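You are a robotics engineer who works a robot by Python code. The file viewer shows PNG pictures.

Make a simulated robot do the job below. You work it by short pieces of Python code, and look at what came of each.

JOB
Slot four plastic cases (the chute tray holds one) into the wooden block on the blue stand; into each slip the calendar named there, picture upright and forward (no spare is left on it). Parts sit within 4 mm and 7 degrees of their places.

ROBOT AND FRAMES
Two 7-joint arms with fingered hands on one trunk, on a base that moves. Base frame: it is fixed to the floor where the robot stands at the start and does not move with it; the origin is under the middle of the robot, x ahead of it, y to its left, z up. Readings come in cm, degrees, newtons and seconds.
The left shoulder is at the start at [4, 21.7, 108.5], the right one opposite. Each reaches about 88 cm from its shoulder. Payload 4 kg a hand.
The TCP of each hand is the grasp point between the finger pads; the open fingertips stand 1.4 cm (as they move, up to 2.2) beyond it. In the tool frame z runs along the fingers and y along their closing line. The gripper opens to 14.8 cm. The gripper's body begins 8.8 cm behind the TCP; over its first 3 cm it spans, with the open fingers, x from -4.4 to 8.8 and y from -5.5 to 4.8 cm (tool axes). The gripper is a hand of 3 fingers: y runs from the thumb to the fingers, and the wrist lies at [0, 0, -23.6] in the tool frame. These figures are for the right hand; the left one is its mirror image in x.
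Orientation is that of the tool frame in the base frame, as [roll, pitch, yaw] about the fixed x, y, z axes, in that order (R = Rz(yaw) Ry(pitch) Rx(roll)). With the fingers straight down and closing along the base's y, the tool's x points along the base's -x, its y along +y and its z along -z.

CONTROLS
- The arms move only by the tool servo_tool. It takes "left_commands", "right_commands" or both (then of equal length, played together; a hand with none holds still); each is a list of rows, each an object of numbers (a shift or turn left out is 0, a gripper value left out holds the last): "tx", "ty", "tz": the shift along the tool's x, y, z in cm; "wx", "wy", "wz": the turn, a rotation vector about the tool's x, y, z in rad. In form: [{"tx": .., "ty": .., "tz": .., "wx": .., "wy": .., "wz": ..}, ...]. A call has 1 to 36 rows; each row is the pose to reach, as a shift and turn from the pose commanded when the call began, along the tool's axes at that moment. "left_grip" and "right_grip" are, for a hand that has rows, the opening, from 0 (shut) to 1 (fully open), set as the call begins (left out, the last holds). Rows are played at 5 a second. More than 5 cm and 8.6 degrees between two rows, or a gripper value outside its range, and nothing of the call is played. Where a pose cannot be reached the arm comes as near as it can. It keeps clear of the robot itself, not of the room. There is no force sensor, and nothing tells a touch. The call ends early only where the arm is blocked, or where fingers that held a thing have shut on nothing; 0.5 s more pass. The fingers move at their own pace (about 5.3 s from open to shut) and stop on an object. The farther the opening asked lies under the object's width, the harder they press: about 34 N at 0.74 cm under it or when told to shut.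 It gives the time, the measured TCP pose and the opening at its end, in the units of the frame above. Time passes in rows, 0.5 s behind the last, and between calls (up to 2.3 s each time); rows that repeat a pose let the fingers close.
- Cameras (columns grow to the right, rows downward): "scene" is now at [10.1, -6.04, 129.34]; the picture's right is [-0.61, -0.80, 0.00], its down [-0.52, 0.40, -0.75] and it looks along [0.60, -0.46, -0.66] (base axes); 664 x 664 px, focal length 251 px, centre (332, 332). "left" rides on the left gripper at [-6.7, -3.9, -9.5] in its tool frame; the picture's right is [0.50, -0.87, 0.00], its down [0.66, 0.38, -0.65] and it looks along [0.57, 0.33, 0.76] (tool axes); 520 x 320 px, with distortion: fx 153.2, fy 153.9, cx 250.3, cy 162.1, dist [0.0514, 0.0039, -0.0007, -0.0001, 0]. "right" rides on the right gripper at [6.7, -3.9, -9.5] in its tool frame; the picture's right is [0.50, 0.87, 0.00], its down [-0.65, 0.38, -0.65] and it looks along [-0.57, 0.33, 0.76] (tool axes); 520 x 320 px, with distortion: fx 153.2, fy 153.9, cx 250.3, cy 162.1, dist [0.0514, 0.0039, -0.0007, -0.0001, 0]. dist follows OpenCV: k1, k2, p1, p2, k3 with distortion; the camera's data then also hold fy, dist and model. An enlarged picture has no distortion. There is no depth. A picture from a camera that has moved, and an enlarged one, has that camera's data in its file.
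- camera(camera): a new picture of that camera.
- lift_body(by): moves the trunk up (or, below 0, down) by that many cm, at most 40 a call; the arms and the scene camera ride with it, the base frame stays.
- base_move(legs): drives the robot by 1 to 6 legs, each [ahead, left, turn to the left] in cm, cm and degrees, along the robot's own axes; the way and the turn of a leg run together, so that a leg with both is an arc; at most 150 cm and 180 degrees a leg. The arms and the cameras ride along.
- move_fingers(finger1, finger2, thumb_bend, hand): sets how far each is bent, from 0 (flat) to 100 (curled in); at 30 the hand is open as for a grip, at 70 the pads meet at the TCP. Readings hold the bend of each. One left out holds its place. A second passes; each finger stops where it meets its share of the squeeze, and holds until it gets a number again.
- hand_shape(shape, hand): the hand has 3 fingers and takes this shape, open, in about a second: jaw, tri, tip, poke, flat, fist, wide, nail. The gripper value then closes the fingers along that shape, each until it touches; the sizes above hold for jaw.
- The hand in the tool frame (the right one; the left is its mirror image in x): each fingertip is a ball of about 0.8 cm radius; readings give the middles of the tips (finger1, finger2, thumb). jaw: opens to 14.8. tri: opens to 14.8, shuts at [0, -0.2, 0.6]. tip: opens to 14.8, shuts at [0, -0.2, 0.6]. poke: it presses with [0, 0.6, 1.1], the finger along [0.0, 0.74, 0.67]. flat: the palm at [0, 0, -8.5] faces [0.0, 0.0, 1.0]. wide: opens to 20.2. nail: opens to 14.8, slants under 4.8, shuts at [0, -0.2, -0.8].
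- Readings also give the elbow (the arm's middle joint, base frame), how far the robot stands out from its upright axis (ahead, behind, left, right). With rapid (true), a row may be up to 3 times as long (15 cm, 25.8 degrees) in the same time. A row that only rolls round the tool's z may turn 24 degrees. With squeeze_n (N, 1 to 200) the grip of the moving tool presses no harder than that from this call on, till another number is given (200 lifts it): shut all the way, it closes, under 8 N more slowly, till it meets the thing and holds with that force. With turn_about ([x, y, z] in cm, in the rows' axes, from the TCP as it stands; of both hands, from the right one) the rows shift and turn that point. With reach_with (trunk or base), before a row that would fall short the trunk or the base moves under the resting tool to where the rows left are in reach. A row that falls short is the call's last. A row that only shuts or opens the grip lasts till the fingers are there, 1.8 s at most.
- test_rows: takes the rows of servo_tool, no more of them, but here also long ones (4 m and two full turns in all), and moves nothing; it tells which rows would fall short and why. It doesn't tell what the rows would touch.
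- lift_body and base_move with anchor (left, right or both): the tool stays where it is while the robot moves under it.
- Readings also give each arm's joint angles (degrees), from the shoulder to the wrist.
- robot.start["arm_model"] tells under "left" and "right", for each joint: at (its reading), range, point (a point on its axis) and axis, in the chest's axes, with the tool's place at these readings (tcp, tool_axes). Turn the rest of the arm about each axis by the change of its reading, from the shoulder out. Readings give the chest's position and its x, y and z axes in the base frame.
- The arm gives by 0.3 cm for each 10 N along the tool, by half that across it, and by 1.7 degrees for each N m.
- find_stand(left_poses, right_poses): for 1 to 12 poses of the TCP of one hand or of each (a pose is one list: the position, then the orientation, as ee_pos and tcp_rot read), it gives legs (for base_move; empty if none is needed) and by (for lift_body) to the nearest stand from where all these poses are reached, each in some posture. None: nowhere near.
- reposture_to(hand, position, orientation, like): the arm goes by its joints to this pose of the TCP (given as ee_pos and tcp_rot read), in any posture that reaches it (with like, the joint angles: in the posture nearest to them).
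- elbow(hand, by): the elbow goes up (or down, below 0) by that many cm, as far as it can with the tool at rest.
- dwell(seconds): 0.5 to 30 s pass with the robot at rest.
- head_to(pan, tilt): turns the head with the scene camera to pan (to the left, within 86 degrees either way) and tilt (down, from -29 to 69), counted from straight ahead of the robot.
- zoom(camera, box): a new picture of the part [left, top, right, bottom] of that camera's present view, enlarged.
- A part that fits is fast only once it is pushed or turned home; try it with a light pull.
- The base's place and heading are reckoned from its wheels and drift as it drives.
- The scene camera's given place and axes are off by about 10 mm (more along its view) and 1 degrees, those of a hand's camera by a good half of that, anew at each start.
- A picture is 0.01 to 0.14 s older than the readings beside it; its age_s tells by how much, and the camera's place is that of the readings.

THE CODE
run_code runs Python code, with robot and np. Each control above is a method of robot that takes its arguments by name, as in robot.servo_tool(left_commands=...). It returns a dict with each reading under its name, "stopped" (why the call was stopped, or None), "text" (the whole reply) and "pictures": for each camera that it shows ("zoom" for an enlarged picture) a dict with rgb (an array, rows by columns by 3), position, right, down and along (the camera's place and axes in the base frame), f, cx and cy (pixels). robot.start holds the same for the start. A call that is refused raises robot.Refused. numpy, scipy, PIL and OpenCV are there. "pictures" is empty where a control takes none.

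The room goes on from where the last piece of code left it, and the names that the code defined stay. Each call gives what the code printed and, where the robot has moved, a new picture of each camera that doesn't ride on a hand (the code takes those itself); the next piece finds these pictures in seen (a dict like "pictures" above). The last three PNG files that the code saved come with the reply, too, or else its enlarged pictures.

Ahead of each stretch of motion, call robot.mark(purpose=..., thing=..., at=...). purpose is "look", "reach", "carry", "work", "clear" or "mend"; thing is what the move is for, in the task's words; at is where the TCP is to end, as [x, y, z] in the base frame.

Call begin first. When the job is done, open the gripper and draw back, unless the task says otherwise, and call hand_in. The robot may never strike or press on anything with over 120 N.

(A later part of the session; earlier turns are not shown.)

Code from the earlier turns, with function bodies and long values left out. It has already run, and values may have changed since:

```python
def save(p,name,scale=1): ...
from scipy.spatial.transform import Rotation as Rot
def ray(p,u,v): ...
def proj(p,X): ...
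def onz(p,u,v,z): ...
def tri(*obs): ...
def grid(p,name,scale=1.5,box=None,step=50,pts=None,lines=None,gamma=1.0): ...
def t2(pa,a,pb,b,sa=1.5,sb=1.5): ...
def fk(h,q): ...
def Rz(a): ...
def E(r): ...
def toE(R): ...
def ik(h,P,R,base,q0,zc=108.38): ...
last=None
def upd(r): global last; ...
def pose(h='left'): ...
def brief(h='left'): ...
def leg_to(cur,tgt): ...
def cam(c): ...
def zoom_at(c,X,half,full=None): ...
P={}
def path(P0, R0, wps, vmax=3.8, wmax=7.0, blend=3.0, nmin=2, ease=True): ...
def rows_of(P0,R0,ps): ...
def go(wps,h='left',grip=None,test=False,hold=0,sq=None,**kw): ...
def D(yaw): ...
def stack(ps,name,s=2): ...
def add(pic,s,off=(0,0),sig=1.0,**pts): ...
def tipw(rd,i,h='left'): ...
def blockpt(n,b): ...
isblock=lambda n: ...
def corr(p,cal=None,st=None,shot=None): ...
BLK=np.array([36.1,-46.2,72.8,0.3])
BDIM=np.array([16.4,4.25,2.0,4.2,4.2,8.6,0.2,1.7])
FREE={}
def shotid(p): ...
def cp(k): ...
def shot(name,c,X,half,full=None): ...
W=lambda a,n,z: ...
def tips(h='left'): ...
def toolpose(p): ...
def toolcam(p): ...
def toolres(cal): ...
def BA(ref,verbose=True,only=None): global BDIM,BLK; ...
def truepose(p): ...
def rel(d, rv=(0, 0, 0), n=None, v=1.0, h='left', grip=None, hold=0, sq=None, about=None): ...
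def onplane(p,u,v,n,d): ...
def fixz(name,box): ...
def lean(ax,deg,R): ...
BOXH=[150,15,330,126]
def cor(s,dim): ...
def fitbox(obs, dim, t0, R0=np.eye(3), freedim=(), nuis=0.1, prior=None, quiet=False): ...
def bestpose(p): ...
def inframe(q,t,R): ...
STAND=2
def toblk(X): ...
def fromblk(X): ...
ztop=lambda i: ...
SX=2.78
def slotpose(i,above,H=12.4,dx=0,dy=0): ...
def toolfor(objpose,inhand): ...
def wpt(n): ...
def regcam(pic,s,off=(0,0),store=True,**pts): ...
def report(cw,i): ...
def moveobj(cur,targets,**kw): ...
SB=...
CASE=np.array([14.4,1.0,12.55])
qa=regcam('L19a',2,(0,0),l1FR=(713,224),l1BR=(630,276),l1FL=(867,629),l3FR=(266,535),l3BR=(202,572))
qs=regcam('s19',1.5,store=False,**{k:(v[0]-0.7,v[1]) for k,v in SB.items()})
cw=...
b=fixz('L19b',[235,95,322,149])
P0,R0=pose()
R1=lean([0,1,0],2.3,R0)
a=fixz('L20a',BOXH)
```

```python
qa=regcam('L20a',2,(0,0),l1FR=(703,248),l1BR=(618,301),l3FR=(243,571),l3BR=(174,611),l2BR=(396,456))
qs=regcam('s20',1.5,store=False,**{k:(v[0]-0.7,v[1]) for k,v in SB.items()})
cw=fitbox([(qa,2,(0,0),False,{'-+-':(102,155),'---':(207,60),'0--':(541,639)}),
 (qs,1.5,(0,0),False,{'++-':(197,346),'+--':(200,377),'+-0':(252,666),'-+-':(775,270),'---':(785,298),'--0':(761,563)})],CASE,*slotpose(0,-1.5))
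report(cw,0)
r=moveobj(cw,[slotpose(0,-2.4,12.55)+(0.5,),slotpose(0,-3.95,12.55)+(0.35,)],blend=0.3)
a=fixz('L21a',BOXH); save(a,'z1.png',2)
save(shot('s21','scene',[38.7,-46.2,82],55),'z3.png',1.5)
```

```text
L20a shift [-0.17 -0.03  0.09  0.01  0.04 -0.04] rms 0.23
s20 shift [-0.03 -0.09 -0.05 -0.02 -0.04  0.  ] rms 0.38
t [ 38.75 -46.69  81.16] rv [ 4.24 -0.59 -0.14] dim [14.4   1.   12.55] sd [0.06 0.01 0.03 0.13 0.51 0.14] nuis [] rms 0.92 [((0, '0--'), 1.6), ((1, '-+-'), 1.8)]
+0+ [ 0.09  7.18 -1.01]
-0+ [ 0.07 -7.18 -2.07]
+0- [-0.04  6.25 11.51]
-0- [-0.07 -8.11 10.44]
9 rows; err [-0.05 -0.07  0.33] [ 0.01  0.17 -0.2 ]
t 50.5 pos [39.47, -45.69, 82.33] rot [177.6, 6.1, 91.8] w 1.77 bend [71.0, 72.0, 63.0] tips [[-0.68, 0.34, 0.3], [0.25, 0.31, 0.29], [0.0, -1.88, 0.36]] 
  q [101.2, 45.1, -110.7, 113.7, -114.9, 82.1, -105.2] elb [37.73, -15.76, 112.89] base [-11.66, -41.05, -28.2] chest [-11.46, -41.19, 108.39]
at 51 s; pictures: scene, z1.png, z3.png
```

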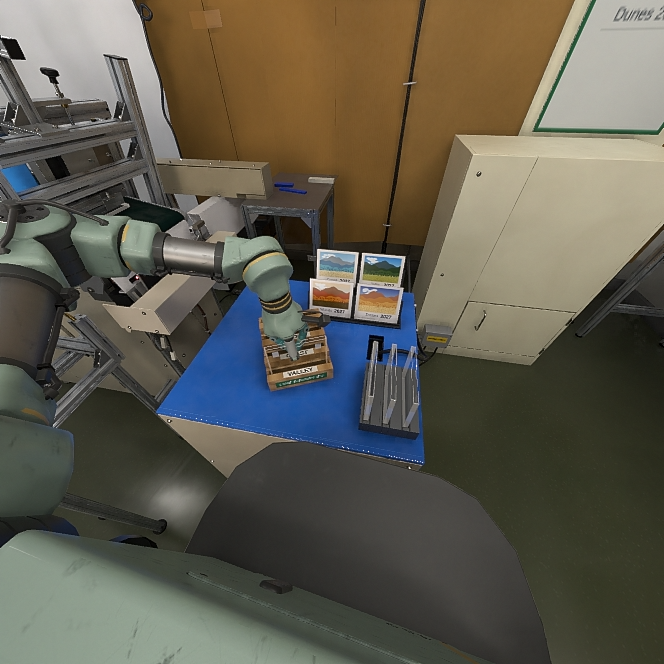

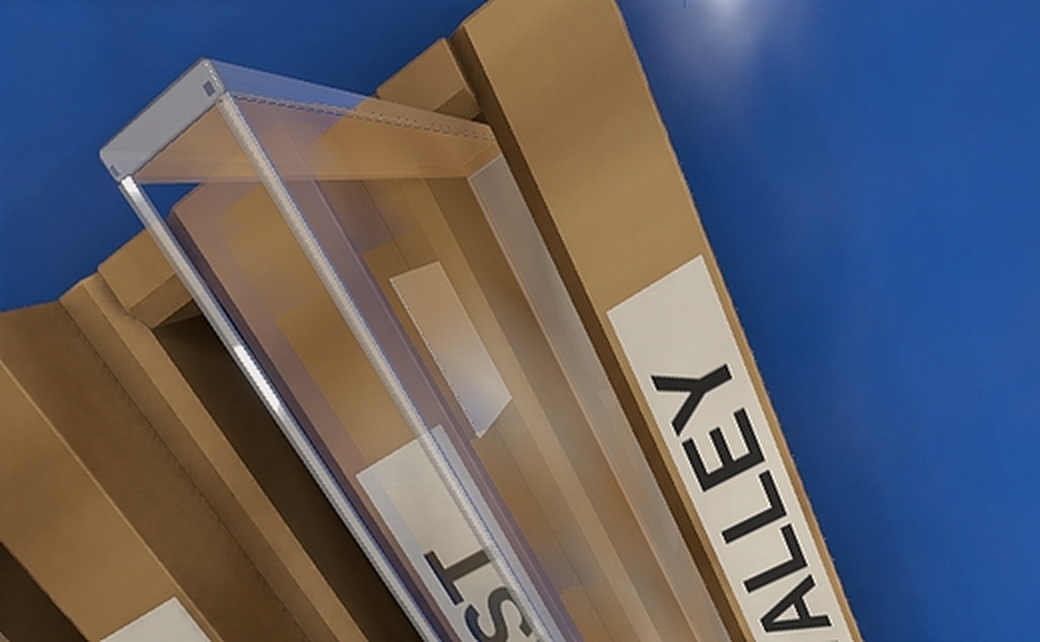

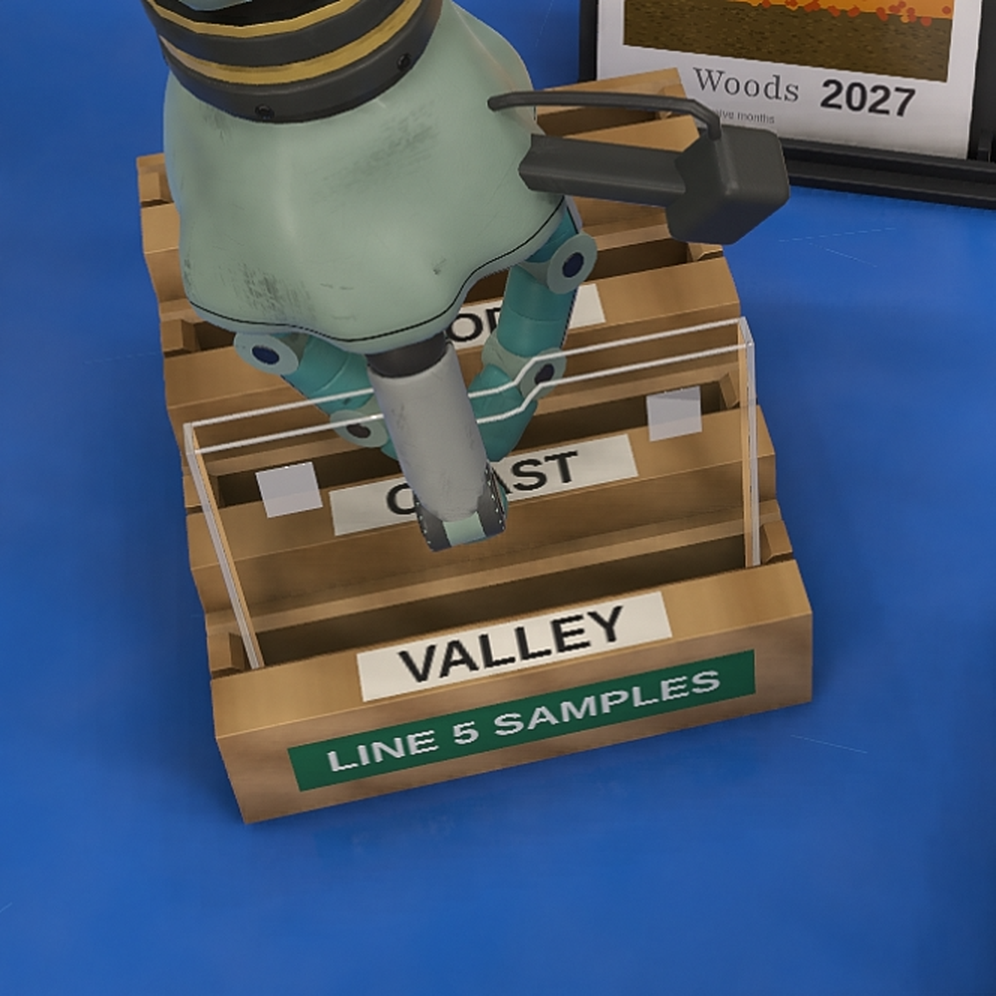

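```python
for k,pts in (('chute14',[(478,298,0),(483,236,.88),(534,131,1.1)]),('chute11',[(548,475,0),(554,431,.88),(600,348,1.1)]),('hand3',[(719,695,0),(718,622,.88),(757,485,1.1),(618,275,0)])):
    rd=P[k]['read']; q=inframe(corr(P[k]),np.array(rd['left_ee_pos']),E(rd['left_tcp_rot']))
    print(k,rd['left_fingertips'][2],[onplane(q,u/1.5,v/1.5,[1,0,0],x)[1:] for u,v,x in pts])
qs=regcam('s21',1.5,store=False,**{k:(v[0]-0.7,v[1]+1) for k,v in SB.items()})
qa=regcam('L21a',2,(0,0),l1FR=(701,254),l1BR=(606,312),l3FR=(175,597),l2BR=(356,474),l2FR=(439,423))
cw=fitbox([(qa,2,(0,0),False,{'-+-':(98,152),'---':(204,57),'0--':(540,639)}),
 (qs,1.5,(0,0),False,{'++-':(182,424),'+--':(186,455),'+-0':(256,668),'-+-':(745,317),'---':(755,344),'--0':(760,564)})],CASE,*slotpose(0,-3.7))
report(cw,0)
P0,R0=pose()
robot.mark(purpose='clear',thing='plastic case in the VALLEY slot',at=(P0+[0,0,6]).tolist())
r=upd(robot.servo_tool(left_commands=[{'tz':0}],left_grip=0.235)); brief()
```

```text
chute14 [0.02, -1.98, 0.34] [array([-2.08,  0.43]), array([-3.16, -1.61]), array([-5.33, -4.3 ])]
chute11 [0.0, -3.31, 0.57] [array([-3.5 ,  0.44]), array([-4.22, -1.59]), array([-5.92, -4.55])]
hand3 [0.05, -4.8, 0.6] [array([-4.87,  0.59]), array([-5.31, -1.65]), array([-6.61, -4.91]), array([-3.81, -8.71])]
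s21 shift [ 0.01 -0.09 -0.08 -0.02 -0.04  0.  ] rms 0.38
L21a shift [-0.04  0.24  0.07  0.04  0.01  0.01] rms 0.31
t [ 38.93 -46.33  78.95] rv [-0.29 -1.   -0.16] dim [14.4   1.   12.55] sd [0.07 0.01 0.03 0.14 0.6  0.13] nuis [] rms 0.81 [((0, '0--'), 1.9)]
+0+ [ 0.32  7.06 -3.8 ]
-0+ [ 0.28 -7.34 -3.72]
+0- [0.1  7.12 8.75]
-0- [ 0.06 -7.27  8.82]
t 52.1 pos [39.66, -45.63, 82.0] rot [177.7, 6.1, 92.0] w 3.35 bend [61.0, 61.0, 61.0] tips [[-2.25, 1.18, 0.61], [2.08, 1.2, 0.62], [0.02, -2.64, 0.57]] 
  q [100.9, 45.1, -110.9, 113.7, -115.0, 81.9, -105.1] elb [37.94, -15.87, 113.06] base [-11.66, -41.05, -28.2] chest [-11.41, -41.19, 108.38]
at 52 s; pictures: scene
```

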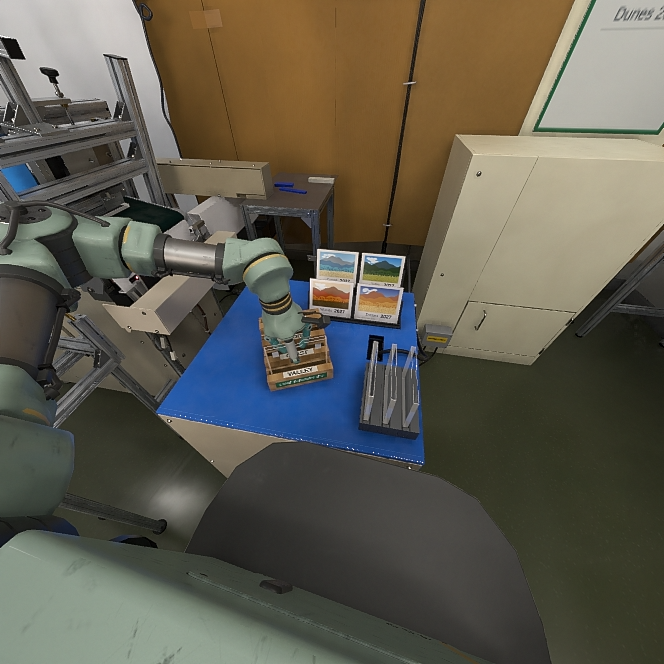

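```python
def rackgrasp(j):
    if 'r%dFL'%j in FREE: F=(FREE['r%dFL'%j]+FREE['r%dFR'%j])/2
    else: F=(FREE['r1FL']+FREE['r1FR']+FREE['r3FL']+FREE['r3FR'])/4
    N=(FREE['r%dNL'%j]+FREE['r%dNR'%j])/2; d=F-N; yaw=180+np.degrees(np.arctan2(d[1],d[0])); R=D(yaw)
    return (F+N)/2+0.45*R[:,1]+[0,0,-1.5],R
Pg,Rg=rackgrasp(3); print(Pg,toE(Rg))
P0,R0=pose()
robot.mark(purpose='reach',thing='plastic case in the rack',at=Pg.tolist())
r=go([(P0+[-0.1,0,4.5],R0,1.6),(P0+[-0.1,0,8],R0),(Pg+[0,0,6.5],Rg),(Pg+[0,0,3.6],Rg,1.5)],blend=2.5)
L22=cam('left'); a=fixz('L22a',BOXH); stack([L22,a],'z1.png')
save(shot('s22','scene',Pg,55),'z3.png',1.5)
```

```text
[ 24.74 -68.37  83.82] [180.     0.   155.16]
17 rows; err [-0.17  0.02 -0.15] [ 0.31 -0.04 -0.06]
t 55.9 pos [24.57, -68.35, 87.27] rot [179.7, -0.1, 155.1] w 3.33 bend [61.0, 61.0, 61.0] tips [[-2.14, 1.27, 0.54], [2.08, 1.2, 0.62], [0.02, -2.64, 0.57]] 
  q [99.9, 3.1, -98.3, 91.7, -110.7, 98.9, -29.6] elb [33.6, -42.17, 114.59] base [-11.66, -41.05, -28.2] chest [-11.33, -41.41, 108.25]
at 56 s; pictures: scene, z1.png, z3.png
```

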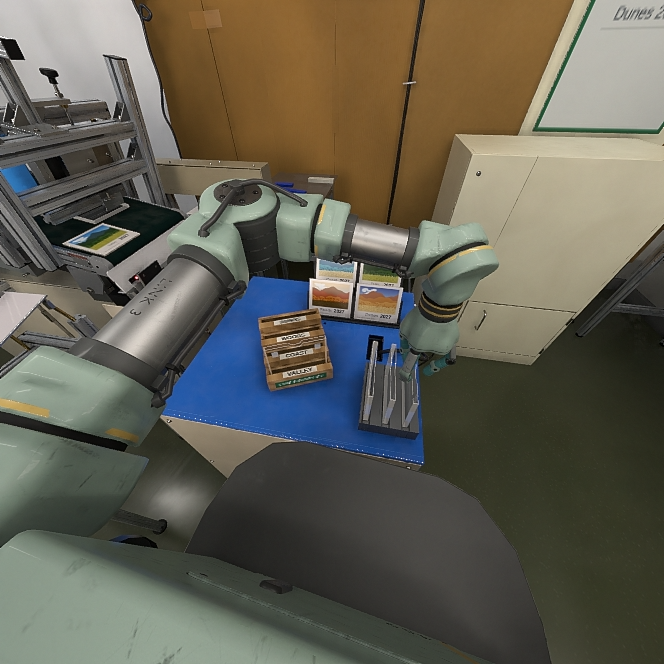

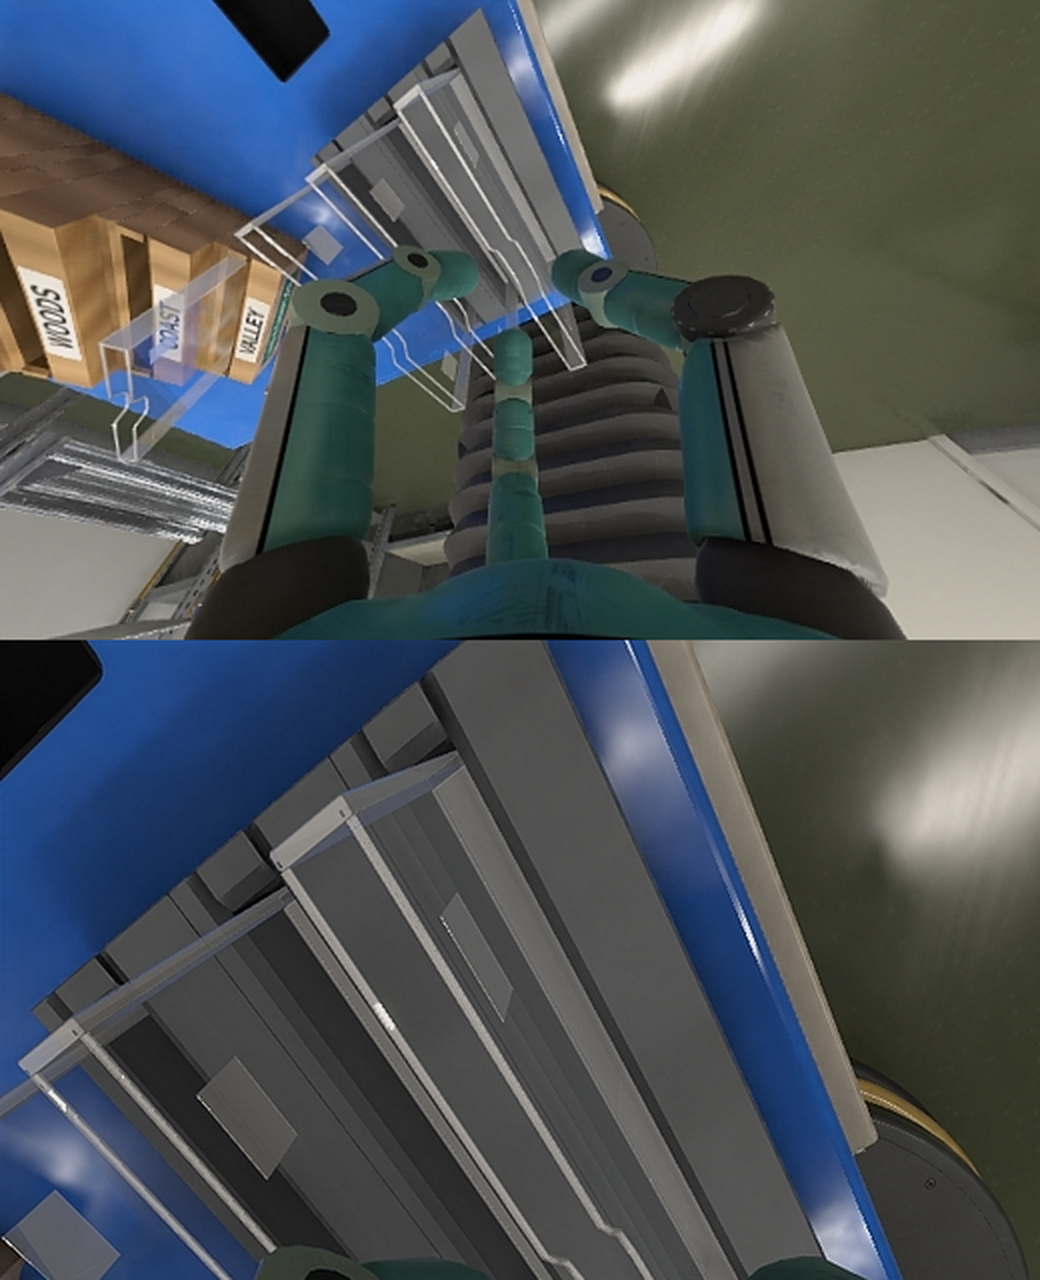

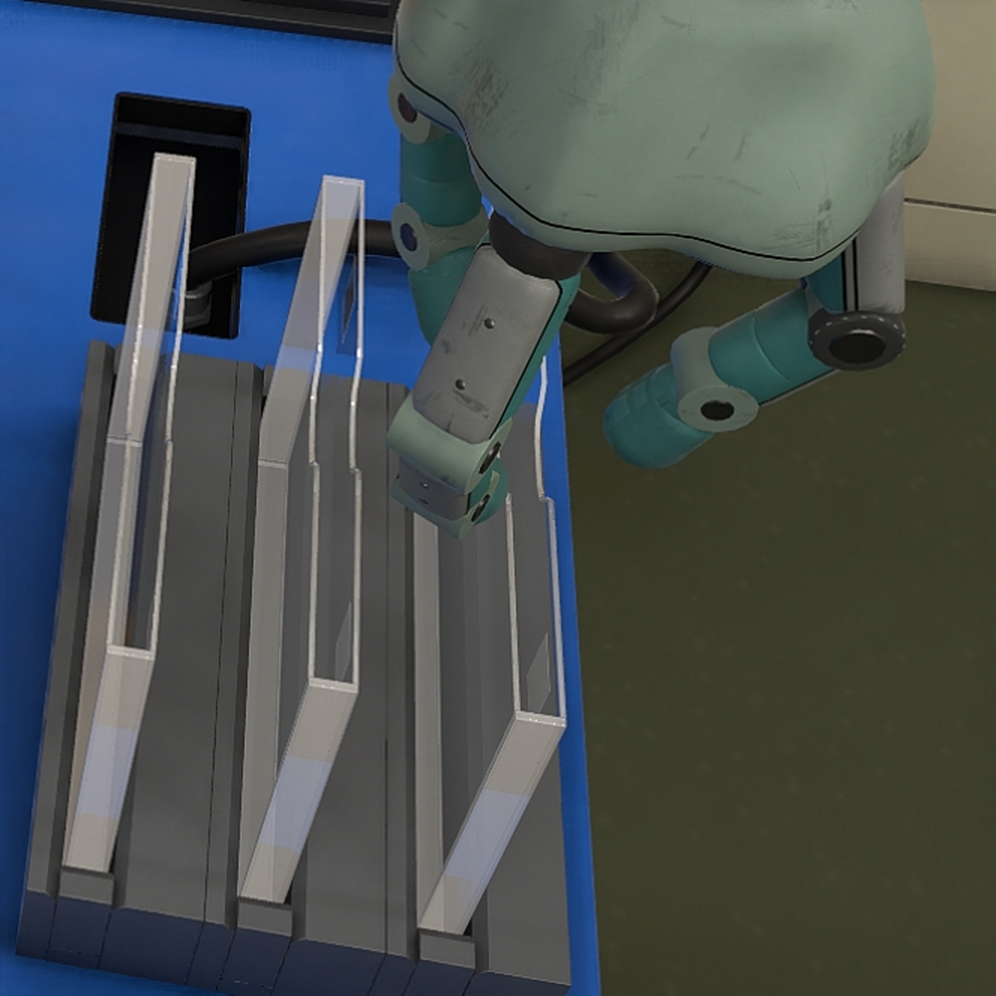

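```python
def full(name,p,c='left'):
    p['cam']=c; p['stand']=STAND; p['read']={k:v for k,v in last.items() if k not in('pictures','text')}; P[name]=p; return p
full('L22',L22)
add('L22a',2,(0,640),r3FL=(269,853),r3FR=(339,795),r2FL=(18,1062),r2FR=(71,1018))
add('L22',2,sig=0.6,r3NL=(570,371),r3NR=(586,366),r1FL=(234,235),r1FR=(250,222))
add('s22',1.5,r1NL=(106,651),r1NR=(155,656),r1FL=(155,153),r1FR=(197,157),r2NL=(308,683),r2NR=(358,689),r2FL=(324,176),r2FR=(365,180),r3NL=(515,717),r3NR=(566,722),rkNLb=(16,953),rkNLt=(25,890),rkNRt=(569,984))
tc=toolcam(P['L22a']); zt_=pose()[0][2]-85.3
print([onz(tc,u/2,(v-640)/2,zt_) for u,v in ((269,853),(339,795))],[onz(toolcam(L22),u/2,v/2,zt_) for u,v in ((570,371),(586,366))])
tt,RR=bestpose(L22); print([RR.T@(FREE[n]-tt) for n in ('r3FL','r3FR','r3NL','r3NR')])
```

```text
[array([-7.47,  0.08,  1.97]), array([-7.47, -0.9 ,  1.97])] [array([6.86, 0.06, 1.97]), array([ 6.9 , -0.88,  1.97])]
[array([-7.24,  0.15,  2.01]), array([-7.17, -0.83,  1.9 ]), array([7.06, 0.15, 1.95]), array([ 7.06, -0.86,  1.88])]
at 56 s; pictures: none, as the robot has not moved
```

```python
def grip(g,n=1,sq=None):
    a=dict(left_commands=[{'tz':0}]*n,left_grip=g)
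    if sq: a['squeeze_n']=sq
    r=upd(robot.servo_tool(**a)); brief()
P0,R0=pose()
r=go([(P0+R0@[-0.2,0.03,3.45],Rg,1.0)])
grip(0.0)
a=fixz('L23a',BOXH); save(shot('s23','scene',Pg,55),'z3.png',1.5)
robot.mark(purpose='carry',thing='plastic case to the COAST slot',at=[43.4,-46.2,90.5])
save(a,'z1.png',2)
```

```text
4 rows; err [ 0.12 -0.15 -0.01] [-0.    0.    0.04]
t 57.2 pos [24.89, -68.54, 83.81] rot [-180.0, 0.0, 155.2] w 3.33 bend [61.0, 61.0, 61.0] tips [[-2.14, 1.27, 0.54], [2.08, 1.2, 0.62], [0.02, -2.64, 0.57]] 
  q [96.4, 3.2, -100.0, 91.7, -113.0, 95.8, -28.0] elb [33.92, -42.05, 111.94] base [-11.66, -41.05, -28.2] chest [-11.33, -41.41, 108.25]
t 59.2 pos [24.85, -68.57, 83.82] rot [-179.9, 0.0, 155.2] w 0.98 bend [70.0, 70.0, 67.0] tips [[-0.56, 0.61, 0.53], [0.62, 0.6, 0.38], [-0.04, -1.46, 0.6]] 
  q [96.3, 3.2, -100.0, 91.8, -113.0, 95.8, -28.0] elb [33.92, -42.05, 111.94] base [-11.67, -41.05, -28.2] chest [-11.33, -41.41, 108.25]
at 59 s; pictures: scene, z3.png, z1.png
```

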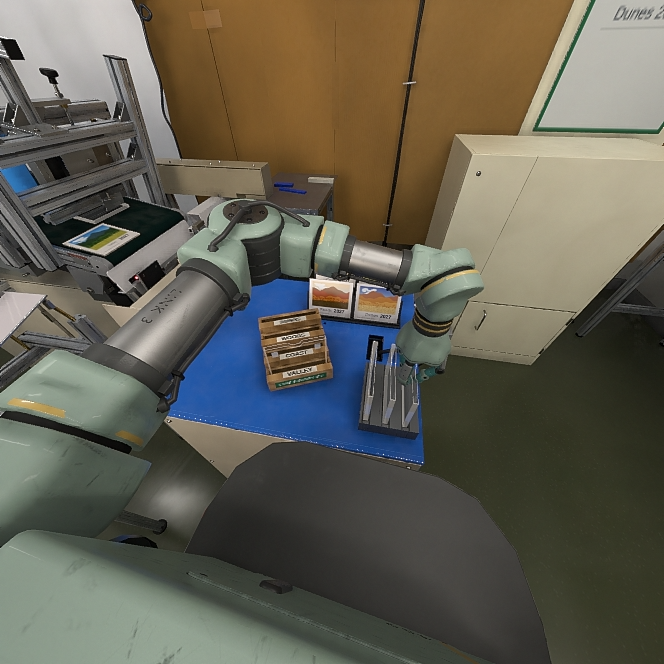

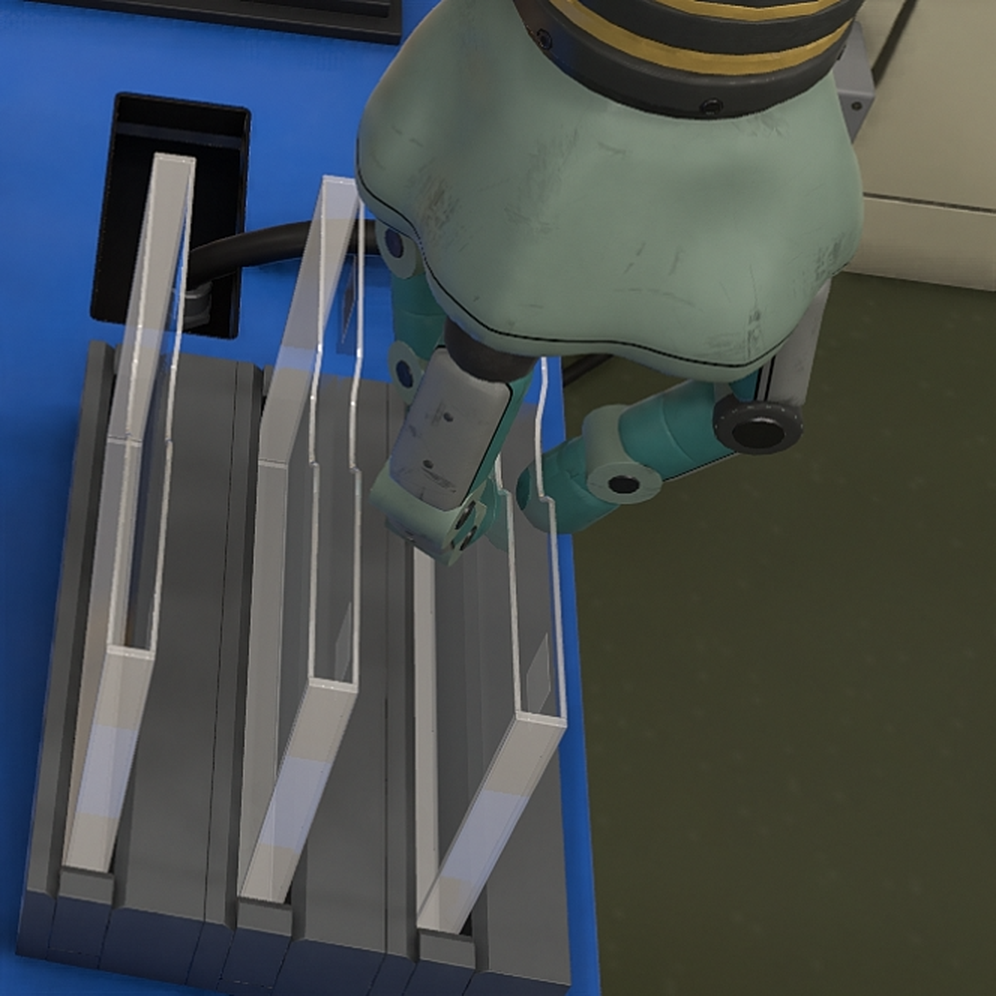

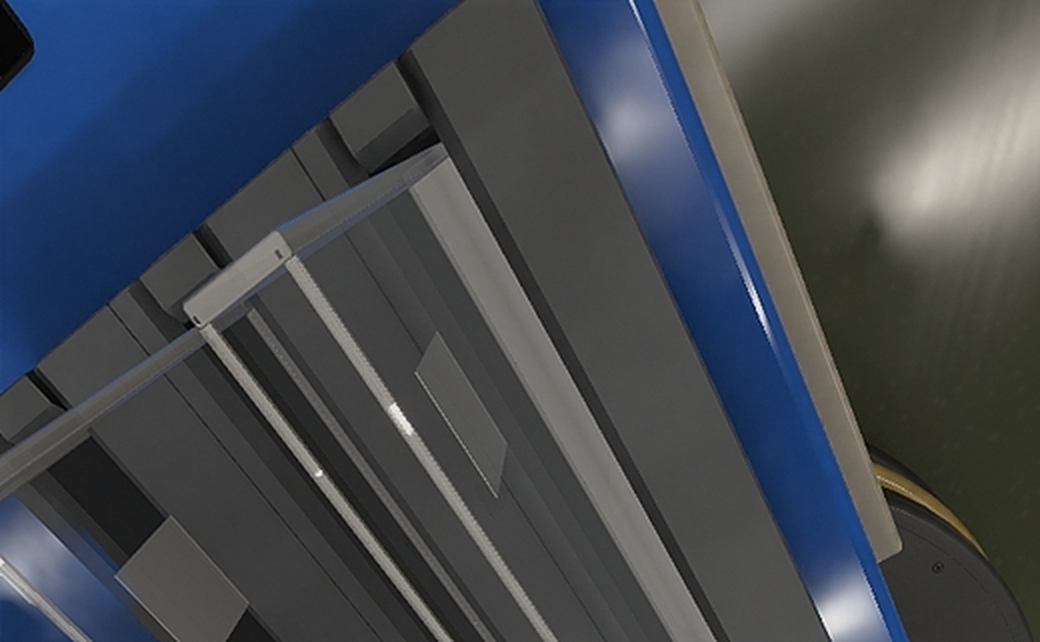

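```python
def tilted(base_xyz,tilt,H,lean_=0.0):
    # object pose whose bottom edge's middle is at base_xyz (block frame); tilt>0: right foot low; lean_>0: top toward the back
    R=Rz(BLK[3])@Rot.from_euler('xy',[tilt,lean_],degrees=True).as_matrix()@D(90)
    return fromblk(base_xyz)-R[:,2]*H/2,R
def slot2(i,above,tilt=0,dy=0,dx=0): return tilted([SX+i*BDIM[1]+dx,dy,BDIM[3]+i*BDIM[2]+above],tilt,12.55)
P0,R0=pose()
IH=(np.array([0,-0.35,-1.5+6.27]),np.eye(3))
Pt,Rt=toolfor(slot2(1,1.0,3,0.12),IH); print(Pt,toE(Rt))
wps=[(P0+[0,0,4],R0,1.6),(P0+[0,0,16],R0),(np.r_[Pt[:2],P0[2]+16],Rt),(Pt+[0,0,2],Rt),(Pt,Rt,1.2)]
r=go(wps,blend=2.5)
a=fixz('L24a',BOXH); save(a,'z1.png',2)
SBOX=[243,297,353,407]
def fixs(name,box=None):
    z=robot.zoom(camera='scene',box=box or SBOX)['pictures']['zoom']; return full(name,z,'scene')
save(fixs('s24',[240,285,350,395]),'z3.png',1.5)
```

```text
[ 43.3  -46.68  90.46] [180.    -3.    90.08]
21 rows; err [ 0.04  0.18 -0.11] [ 0.1  -0.2  -0.09]
t 63.8 pos [43.34, -46.5, 90.35] rot [179.8, -3.1, 90.0] w 0.95 bend [71.0, 70.0, 66.0] tips [[-0.57, 0.45, 0.45], [0.71, 0.51, 0.37], [-0.03, -1.6, 0.63]] 
  q [110.9, 37.0, -111.6, 97.4, -105.4, 99.1, -126.1] elb [37.17, -20.64, 118.52] base [-11.66, -41.05, -28.2] chest [-11.22, -41.29, 108.41]
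at 64 s; pictures: scene, z1.png, z3.png
```

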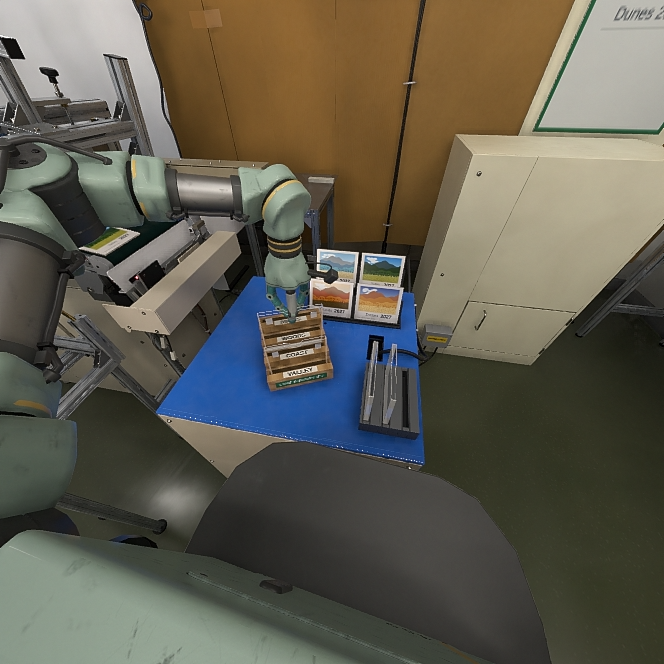

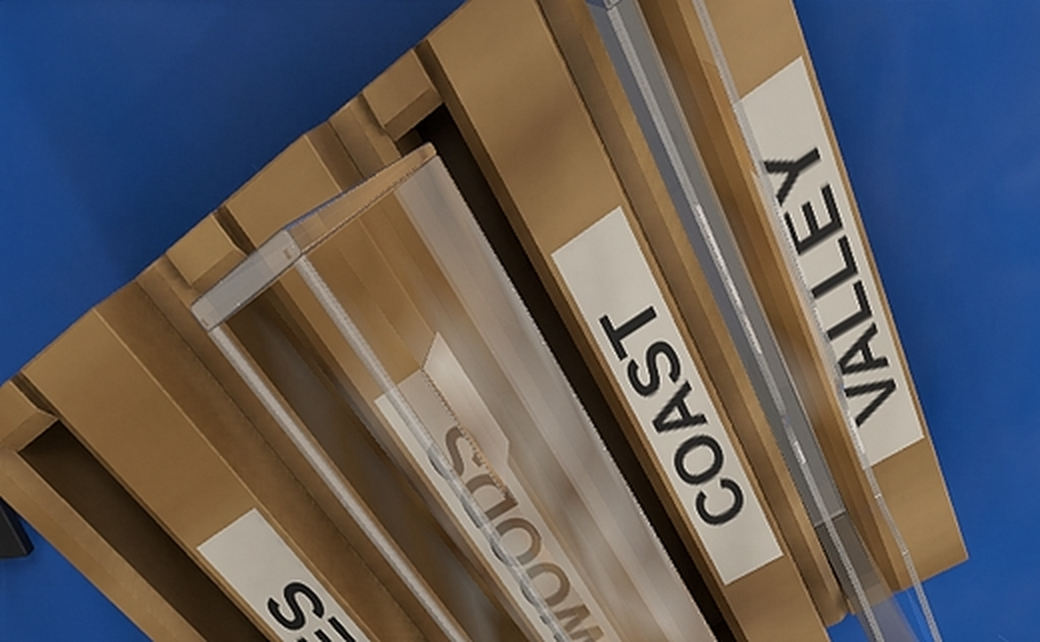

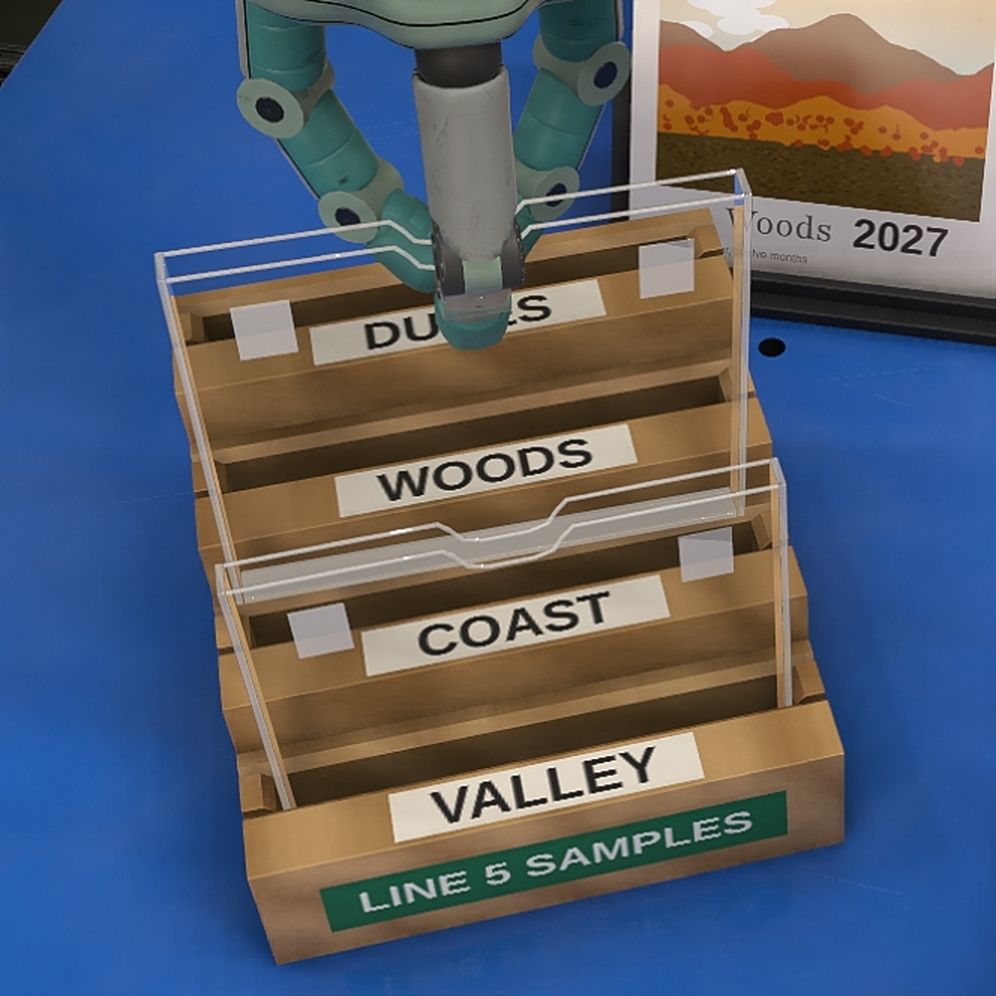

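```python
qa=regcam('L24a',2,(0,0),l1FR=(801,56),l1FL=(925,437),l2FR=(620,206),l2BR=(551,254),l2FL=(783,554),l2BL=(725,585),l4FR=(255,507),l4BR=(196,547),t1FL=(969,558),l3BR=(373,400))
SB=dict(botFL=(279,966),botFR=(844,841),t1FL=(249,878),t1FR=(844,752),l1FL=(395,843),l1BL=(388,796),l1FR=(705,777),l1BR=(694,732),l2FL=(368,676),l2BL=(362,633),l2FR=(671,616),l2BR=(660,574),l3FL=(341,517),l3BL=(336,477),l3FR=(638,461),l3BR=(628,423),l4FL=(316,365),l4BL=(311,328),l4FR=(607,314),l4BR=(597,278))
qs=regcam('s24',1.5,**SB)
cw=fitbox([(qa,2,(0,0),False,{'-+-':(190,305),'---':(286,229),'--+':(431,142),'0-+':(716,639),'0--':(566,639)}),
 (qs,1.5,(0,0),False,{'++-':(154,253),'+--':(157,283),'+-+':(234,602),'-+-':(742,168),'---':(753,195),'--+':(746,514)})],CASE,*slot2(1,1.0,3),freedim=(0,1,2))
report(cw,1)
```

```text
L24a shift [-0.1   0.1   0.11 -0.    0.04 -0.01] rms 0.28
s24 shift [ 0.03 -0.09 -0.08 -0.03 -0.01  0.04] rms 0.44
t [ 42.88 -46.24  85.85] rv [-0.65 -2.6   0.64] dim [14.43  0.99 12.32] sd [0.02 0.01 0.03 0.07 0.12 0.11] nuis [] rms 0.80 [((1, '-+-'), 2.4)]
+0+ [0.12 7.44 1.56]
-0+ [ 0.31 -6.98  0.97]
+0- [-0.43  6.93 13.86]
-0- [-0.24 -7.49 13.27]
at 64 s; pictures: none, as the robot has not moved
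```

```python
CASE=np.array([14.4,1.0,12.5])
def slot2(i,above,tilt=0,dy=0,dx=0): return tilted([SX+i*BDIM[1]+dx,dy,BDIM[3]+i*BDIM[2]+above],tilt,12.5)
cw=fitbox([(qa,2,(0,0),False,{'-+-':(190,305),'---':(286,229),'--+':(431,142),'0-+':(716,639),'0--':(566,639)}),
 (qs,1.5,(0,0),False,{'++-':(154,253),'+--':(157,283),'+-+':(234,602),'-+-':(742,168),'---':(753,195),'--+':(746,514)})],CASE,*slot2(1,1.0,3))
report(cw,1)
robot.mark(purpose='work',thing='plastic case into the COAST slot',at=[43.4,-46.2,85.6])
r=moveobj(cw,[slot2(1,0.75,3,0.1)+(0.35,),slot2(1,-0.2,3,0.1)+(0.25,)],blend=0.15)
a=fixz('L25a',BOXH); save(a,'z1.png',2)
SBOX=[240,285,350,395]; save(fixs('s25'),'z3.png',1.5)
```

```text
t [ 42.9  -46.25  85.8 ] rv [-0.66 -2.9   0.64] dim [14.4  1.  12.5] sd [0.02 0.01 0.02 0.07 0.09 0.1 ] nuis [] rms 1.02 [((0, '-+-'), 1.9), ((1, '-+-'), 2.4)]
+0+ [0.17 7.42 1.43]
-0+ [ 0.37 -6.97  0.84]
+0- [-0.45  6.9  13.9 ]
-0- [-0.26 -7.48 13.32]
9 rows; err [-0.12  0.   -0.04] [-0.23  0.29 -0.06]
t 66.0 pos [43.49, -46.75, 88.95] rot [-177.0, -3.5, 89.1] w 0.92 bend [71.0, 70.0, 66.0] tips [[-0.57, 0.45, 0.45], [0.71, 0.51, 0.37], [-0.03, -1.6, 0.63]] 
  q [108.8, 35.9, -111.9, 93.8, -103.6, 99.1, -129.5] elb [37.84, -21.27, 117.51] base [-11.66, -41.05, -28.2] chest [-11.23, -41.29, 108.41]
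at 66 s; pictures: scene, z1.png, z3.png
```

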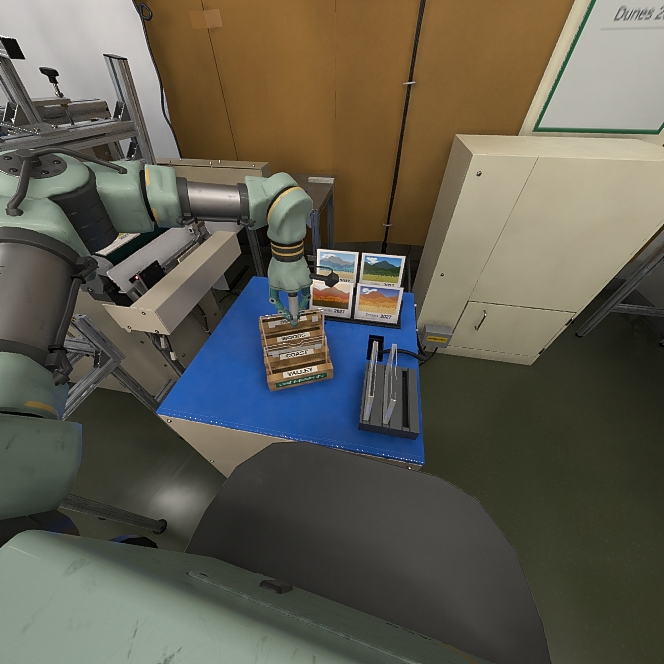

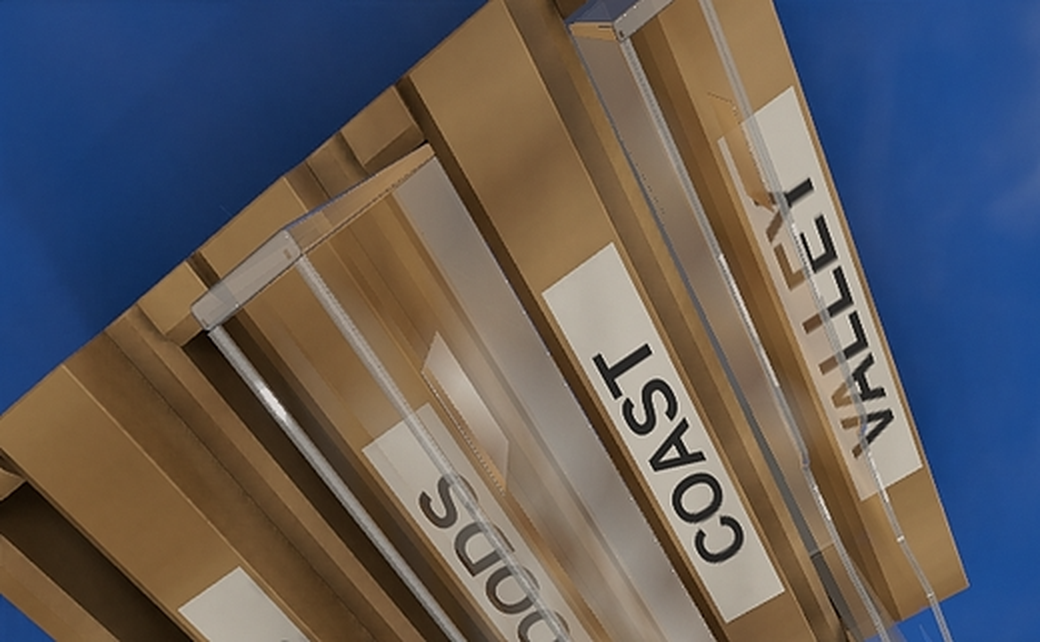

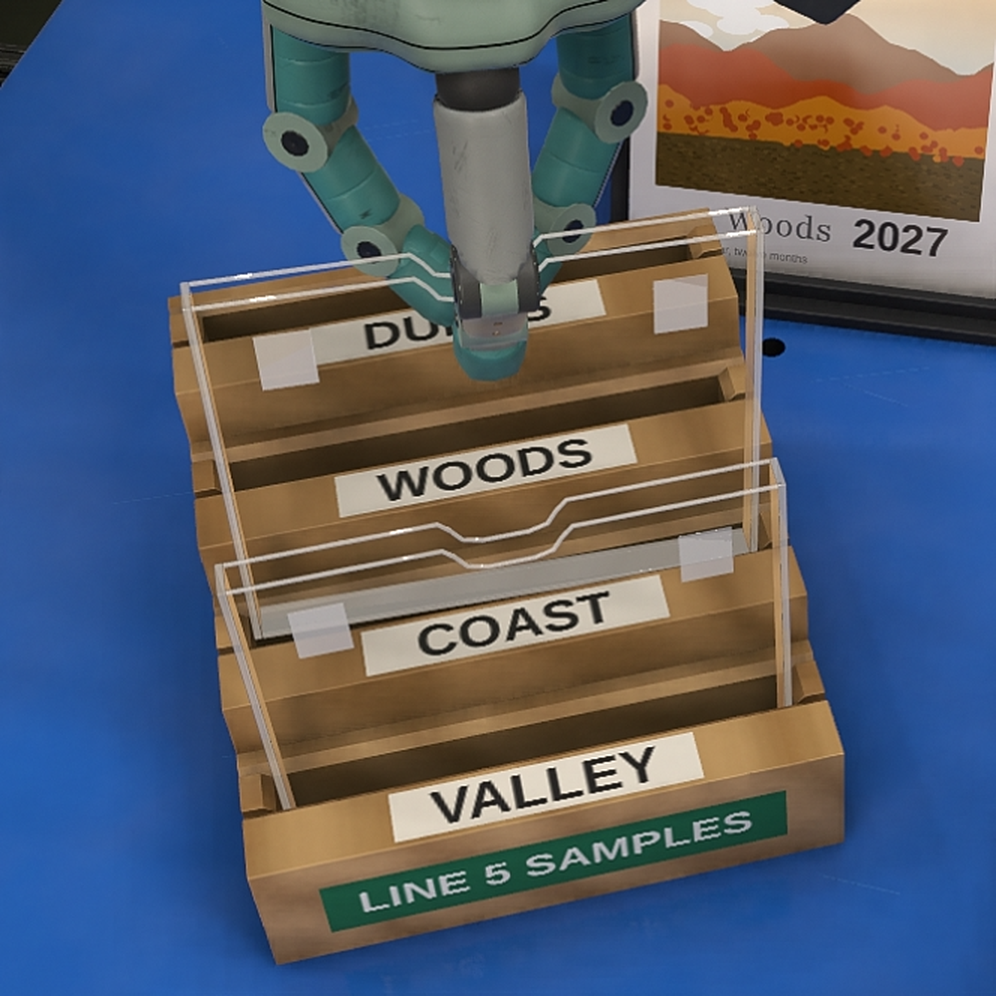

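```python
qa=regcam('L25a',2,(0,0),l1FR=(792,85),l1FL=(923,466),l2FR=(612,241),l2BR=(541,292),l2FL=(785,591),l2BL=(725,624),l4FR=(240,567),l4BR=(177,610),t1FL=(970,584),l3BR=(361,450))
qs=regcam('s25',1.5,store=False,**SB)
cw=fitbox([(qa,2,(0,0),False,{'-+-':(190,305),'---':(286,229),'--+':(431,142),'0-+':(716,639),'0--':(566,639)}),
 (qs,1.5,(0,0),False,{'++-':(179,283),'+--':(182,313),'+-+':(254,640),'-+-':(756,205),'---':(766,231),'--0':(757,550)})],CASE,*slot2(1,-0.2,3))
report(cw,1)
```

```text
L25a shift [-0.09  0.01 -0.05  0.01  0.06 -0.03] rms 0.38
s25 shift [ 0.03 -0.09 -0.08 -0.03 -0.01  0.04] rms 0.44
t [ 42.88 -46.54  84.35] rv [-0.2   0.19  0.18] dim [14.4  1.  12.5] sd [0.02 0.01 0.03 0.07 0.1  0.11] nuis [] rms 1.00 [((0, '-+-'), 2.0), ((0, '0--'), 1.6), ((1, '+--'), -2.1)]
+0+ [-0.11  7.18  0.03]
-0+ [-0.06 -7.21 -0.67]
+0- [-0.06  6.57 12.52]
-0- [-0.02 -7.82 11.81]
at 66 s; pictures: none, as the robot has not moved
```

```python
r=moveobj(cw,[slot2(1,-1.1,2.5,-0.05)+(0.25,),slot2(1,-2.4,0)+(0.45,),slot2(1,-3.85,0)+(0.45,)],blend=0.2)
a=fixz('L26a',BOXH); save(a,'z1.png',2); save(fixs('s26'),'z3.png',1.5)
```

```text
10 rows; err [-0.05  0.03  0.21] [-0.11 -0.35  0.16]
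t 68.2 pos [43.49, -46.18, 85.65] rot [-177.6, -0.6, 89.1] w 0.92 bend [71.0, 70.0, 66.0] tips [[-0.57, 0.45, 0.45], [0.71, 0.51, 0.37], [-0.03, -1.6, 0.63]] 
  q [104.8, 38.9, -111.0, 96.9, -105.6, 93.4, -126.1] elb [38.25, -19.64, 115.32] base [-11.66, -41.05, -28.2] chest [-11.23, -41.28, 108.41]
at 68 s; pictures: scene, z1.png, z3.png
```

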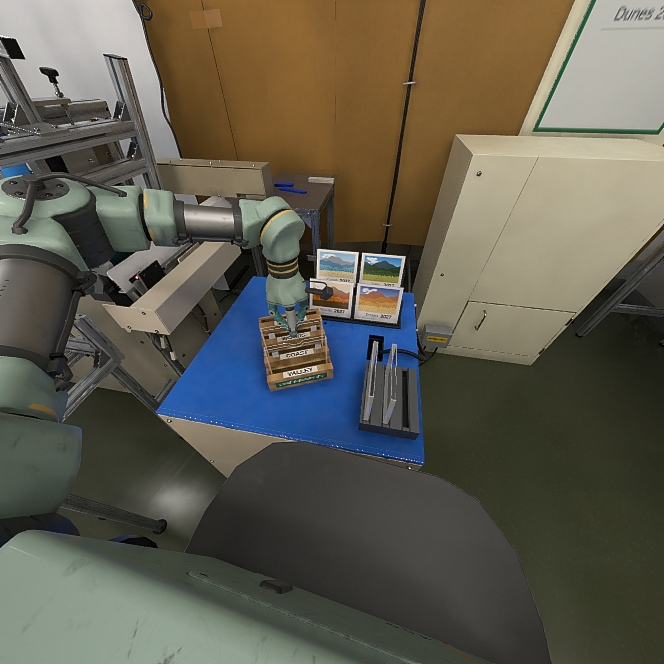

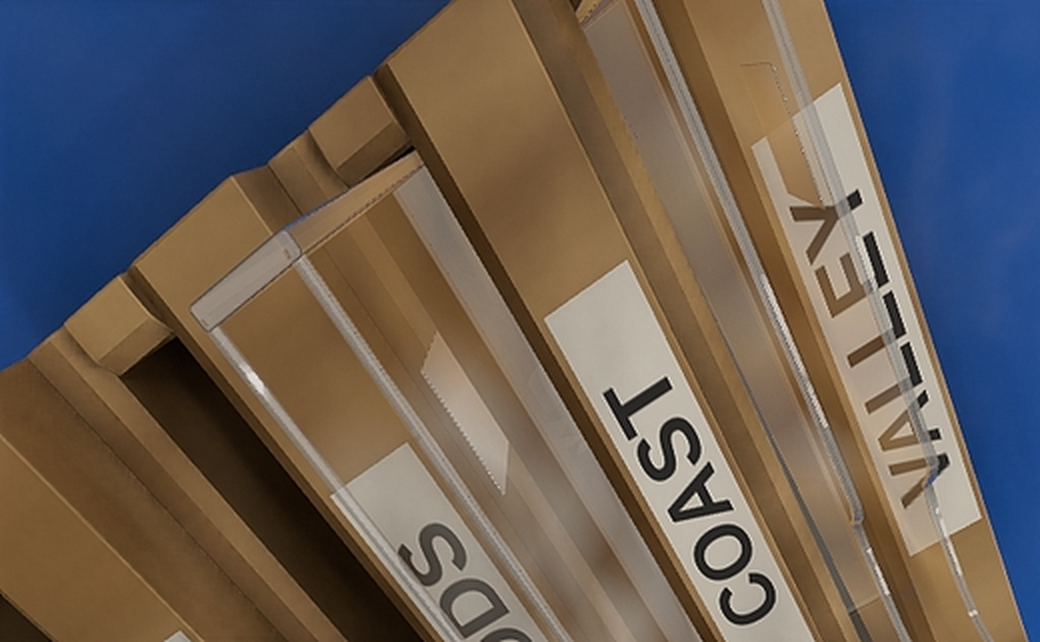

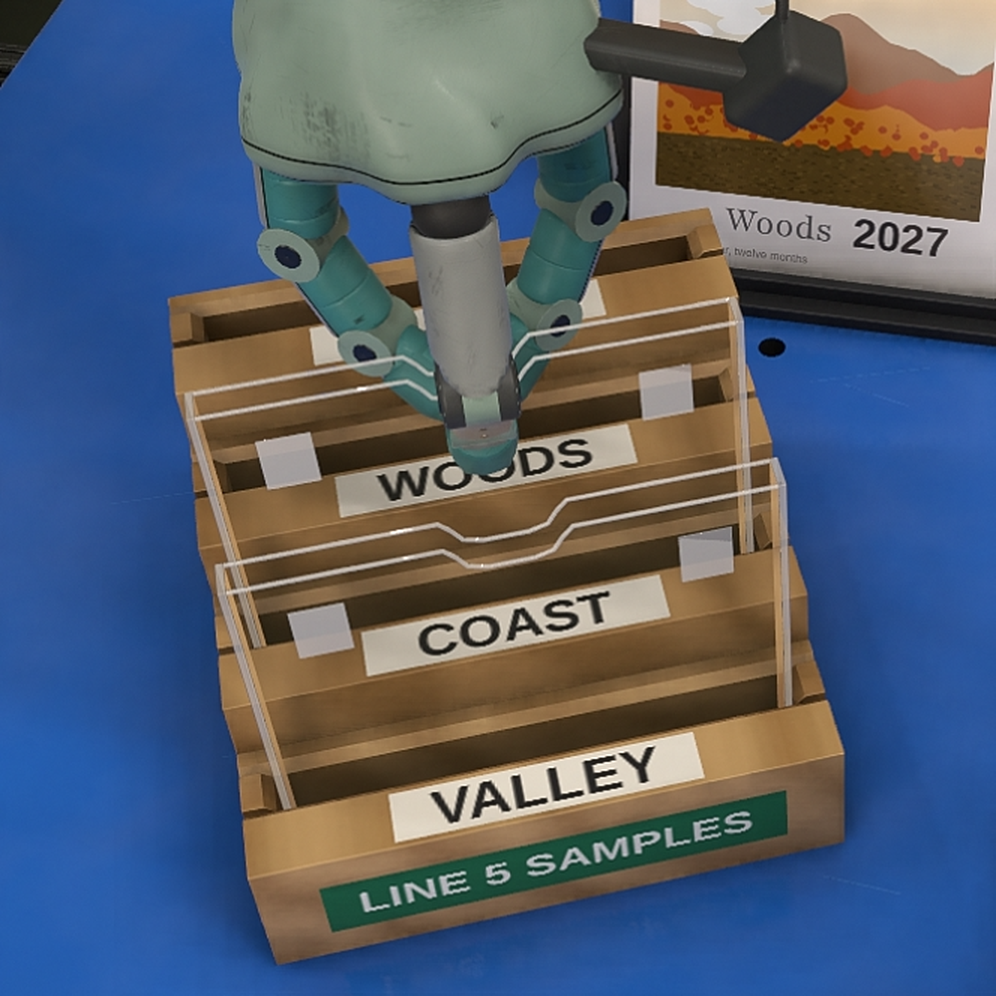

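```python
P0,R0=pose()
robot.mark(purpose='clear',thing='plastic case in the COAST slot',at=(P0+[0,0,5]).tolist())
grip(0.235)
Pg,Rg=rackgrasp(2); P0,R0=pose()
robot.mark(purpose='reach',thing='plastic case in the rack',at=Pg.tolist())
r=go([(P0+[0,0,3],R0,1.6),(P0+[0,0,6],R0),(Pg+[0,0,6.5],Rg),(Pg+[0,0,3.6],Rg,1.5)],blend=2.2)
L27=full('L27',cam('left')); a=fixz('L27a',BOXH); stack([L27,a],'z1.png'); save(fixs('s27'),'z3.png',1.5)
tt,RR=bestpose(L27); print(RR.T@(Pg-tt))
```

```text
t 69.5 pos [43.47, -46.16, 85.63] rot [-177.6, -0.6, 89.1] w 3.43 bend [61.0, 61.0, 61.0] tips [[-2.28, 1.36, 0.57], [2.12, 1.22, 0.61], [0.04, -2.64, 0.67]] 
  q [104.7, 38.9, -111.0, 96.9, -105.6, 93.4, -126.1] elb [38.25, -19.64, 115.32] base [-11.66, -41.05, -28.2] chest [-11.24, -41.28, 108.41]
16 rows; err [ 0.04  0.07 -0.05] [ 0.31  0.19 -0.15]
t 73.1 pos [26.56, -64.5, 87.36] rot [179.8, -0.3, 155.0] w 3.42 bend [61.0, 61.0, 61.0] tips [[-2.28, 1.36, 0.57], [2.08, 1.27, 0.61], [-0.02, -2.51, 0.57]] 
  q [99.5, 9.8, -97.7, 97.9, -112.0, 99.8, -30.3] elb [35.6, -37.93, 114.41] base [-11.66, -41.05, -28.2] chest [-11.24, -41.38, 108.53]
[ 0.01 -0.07  3.51]
at 73 s; pictures: scene, z1.png, z3.png
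```

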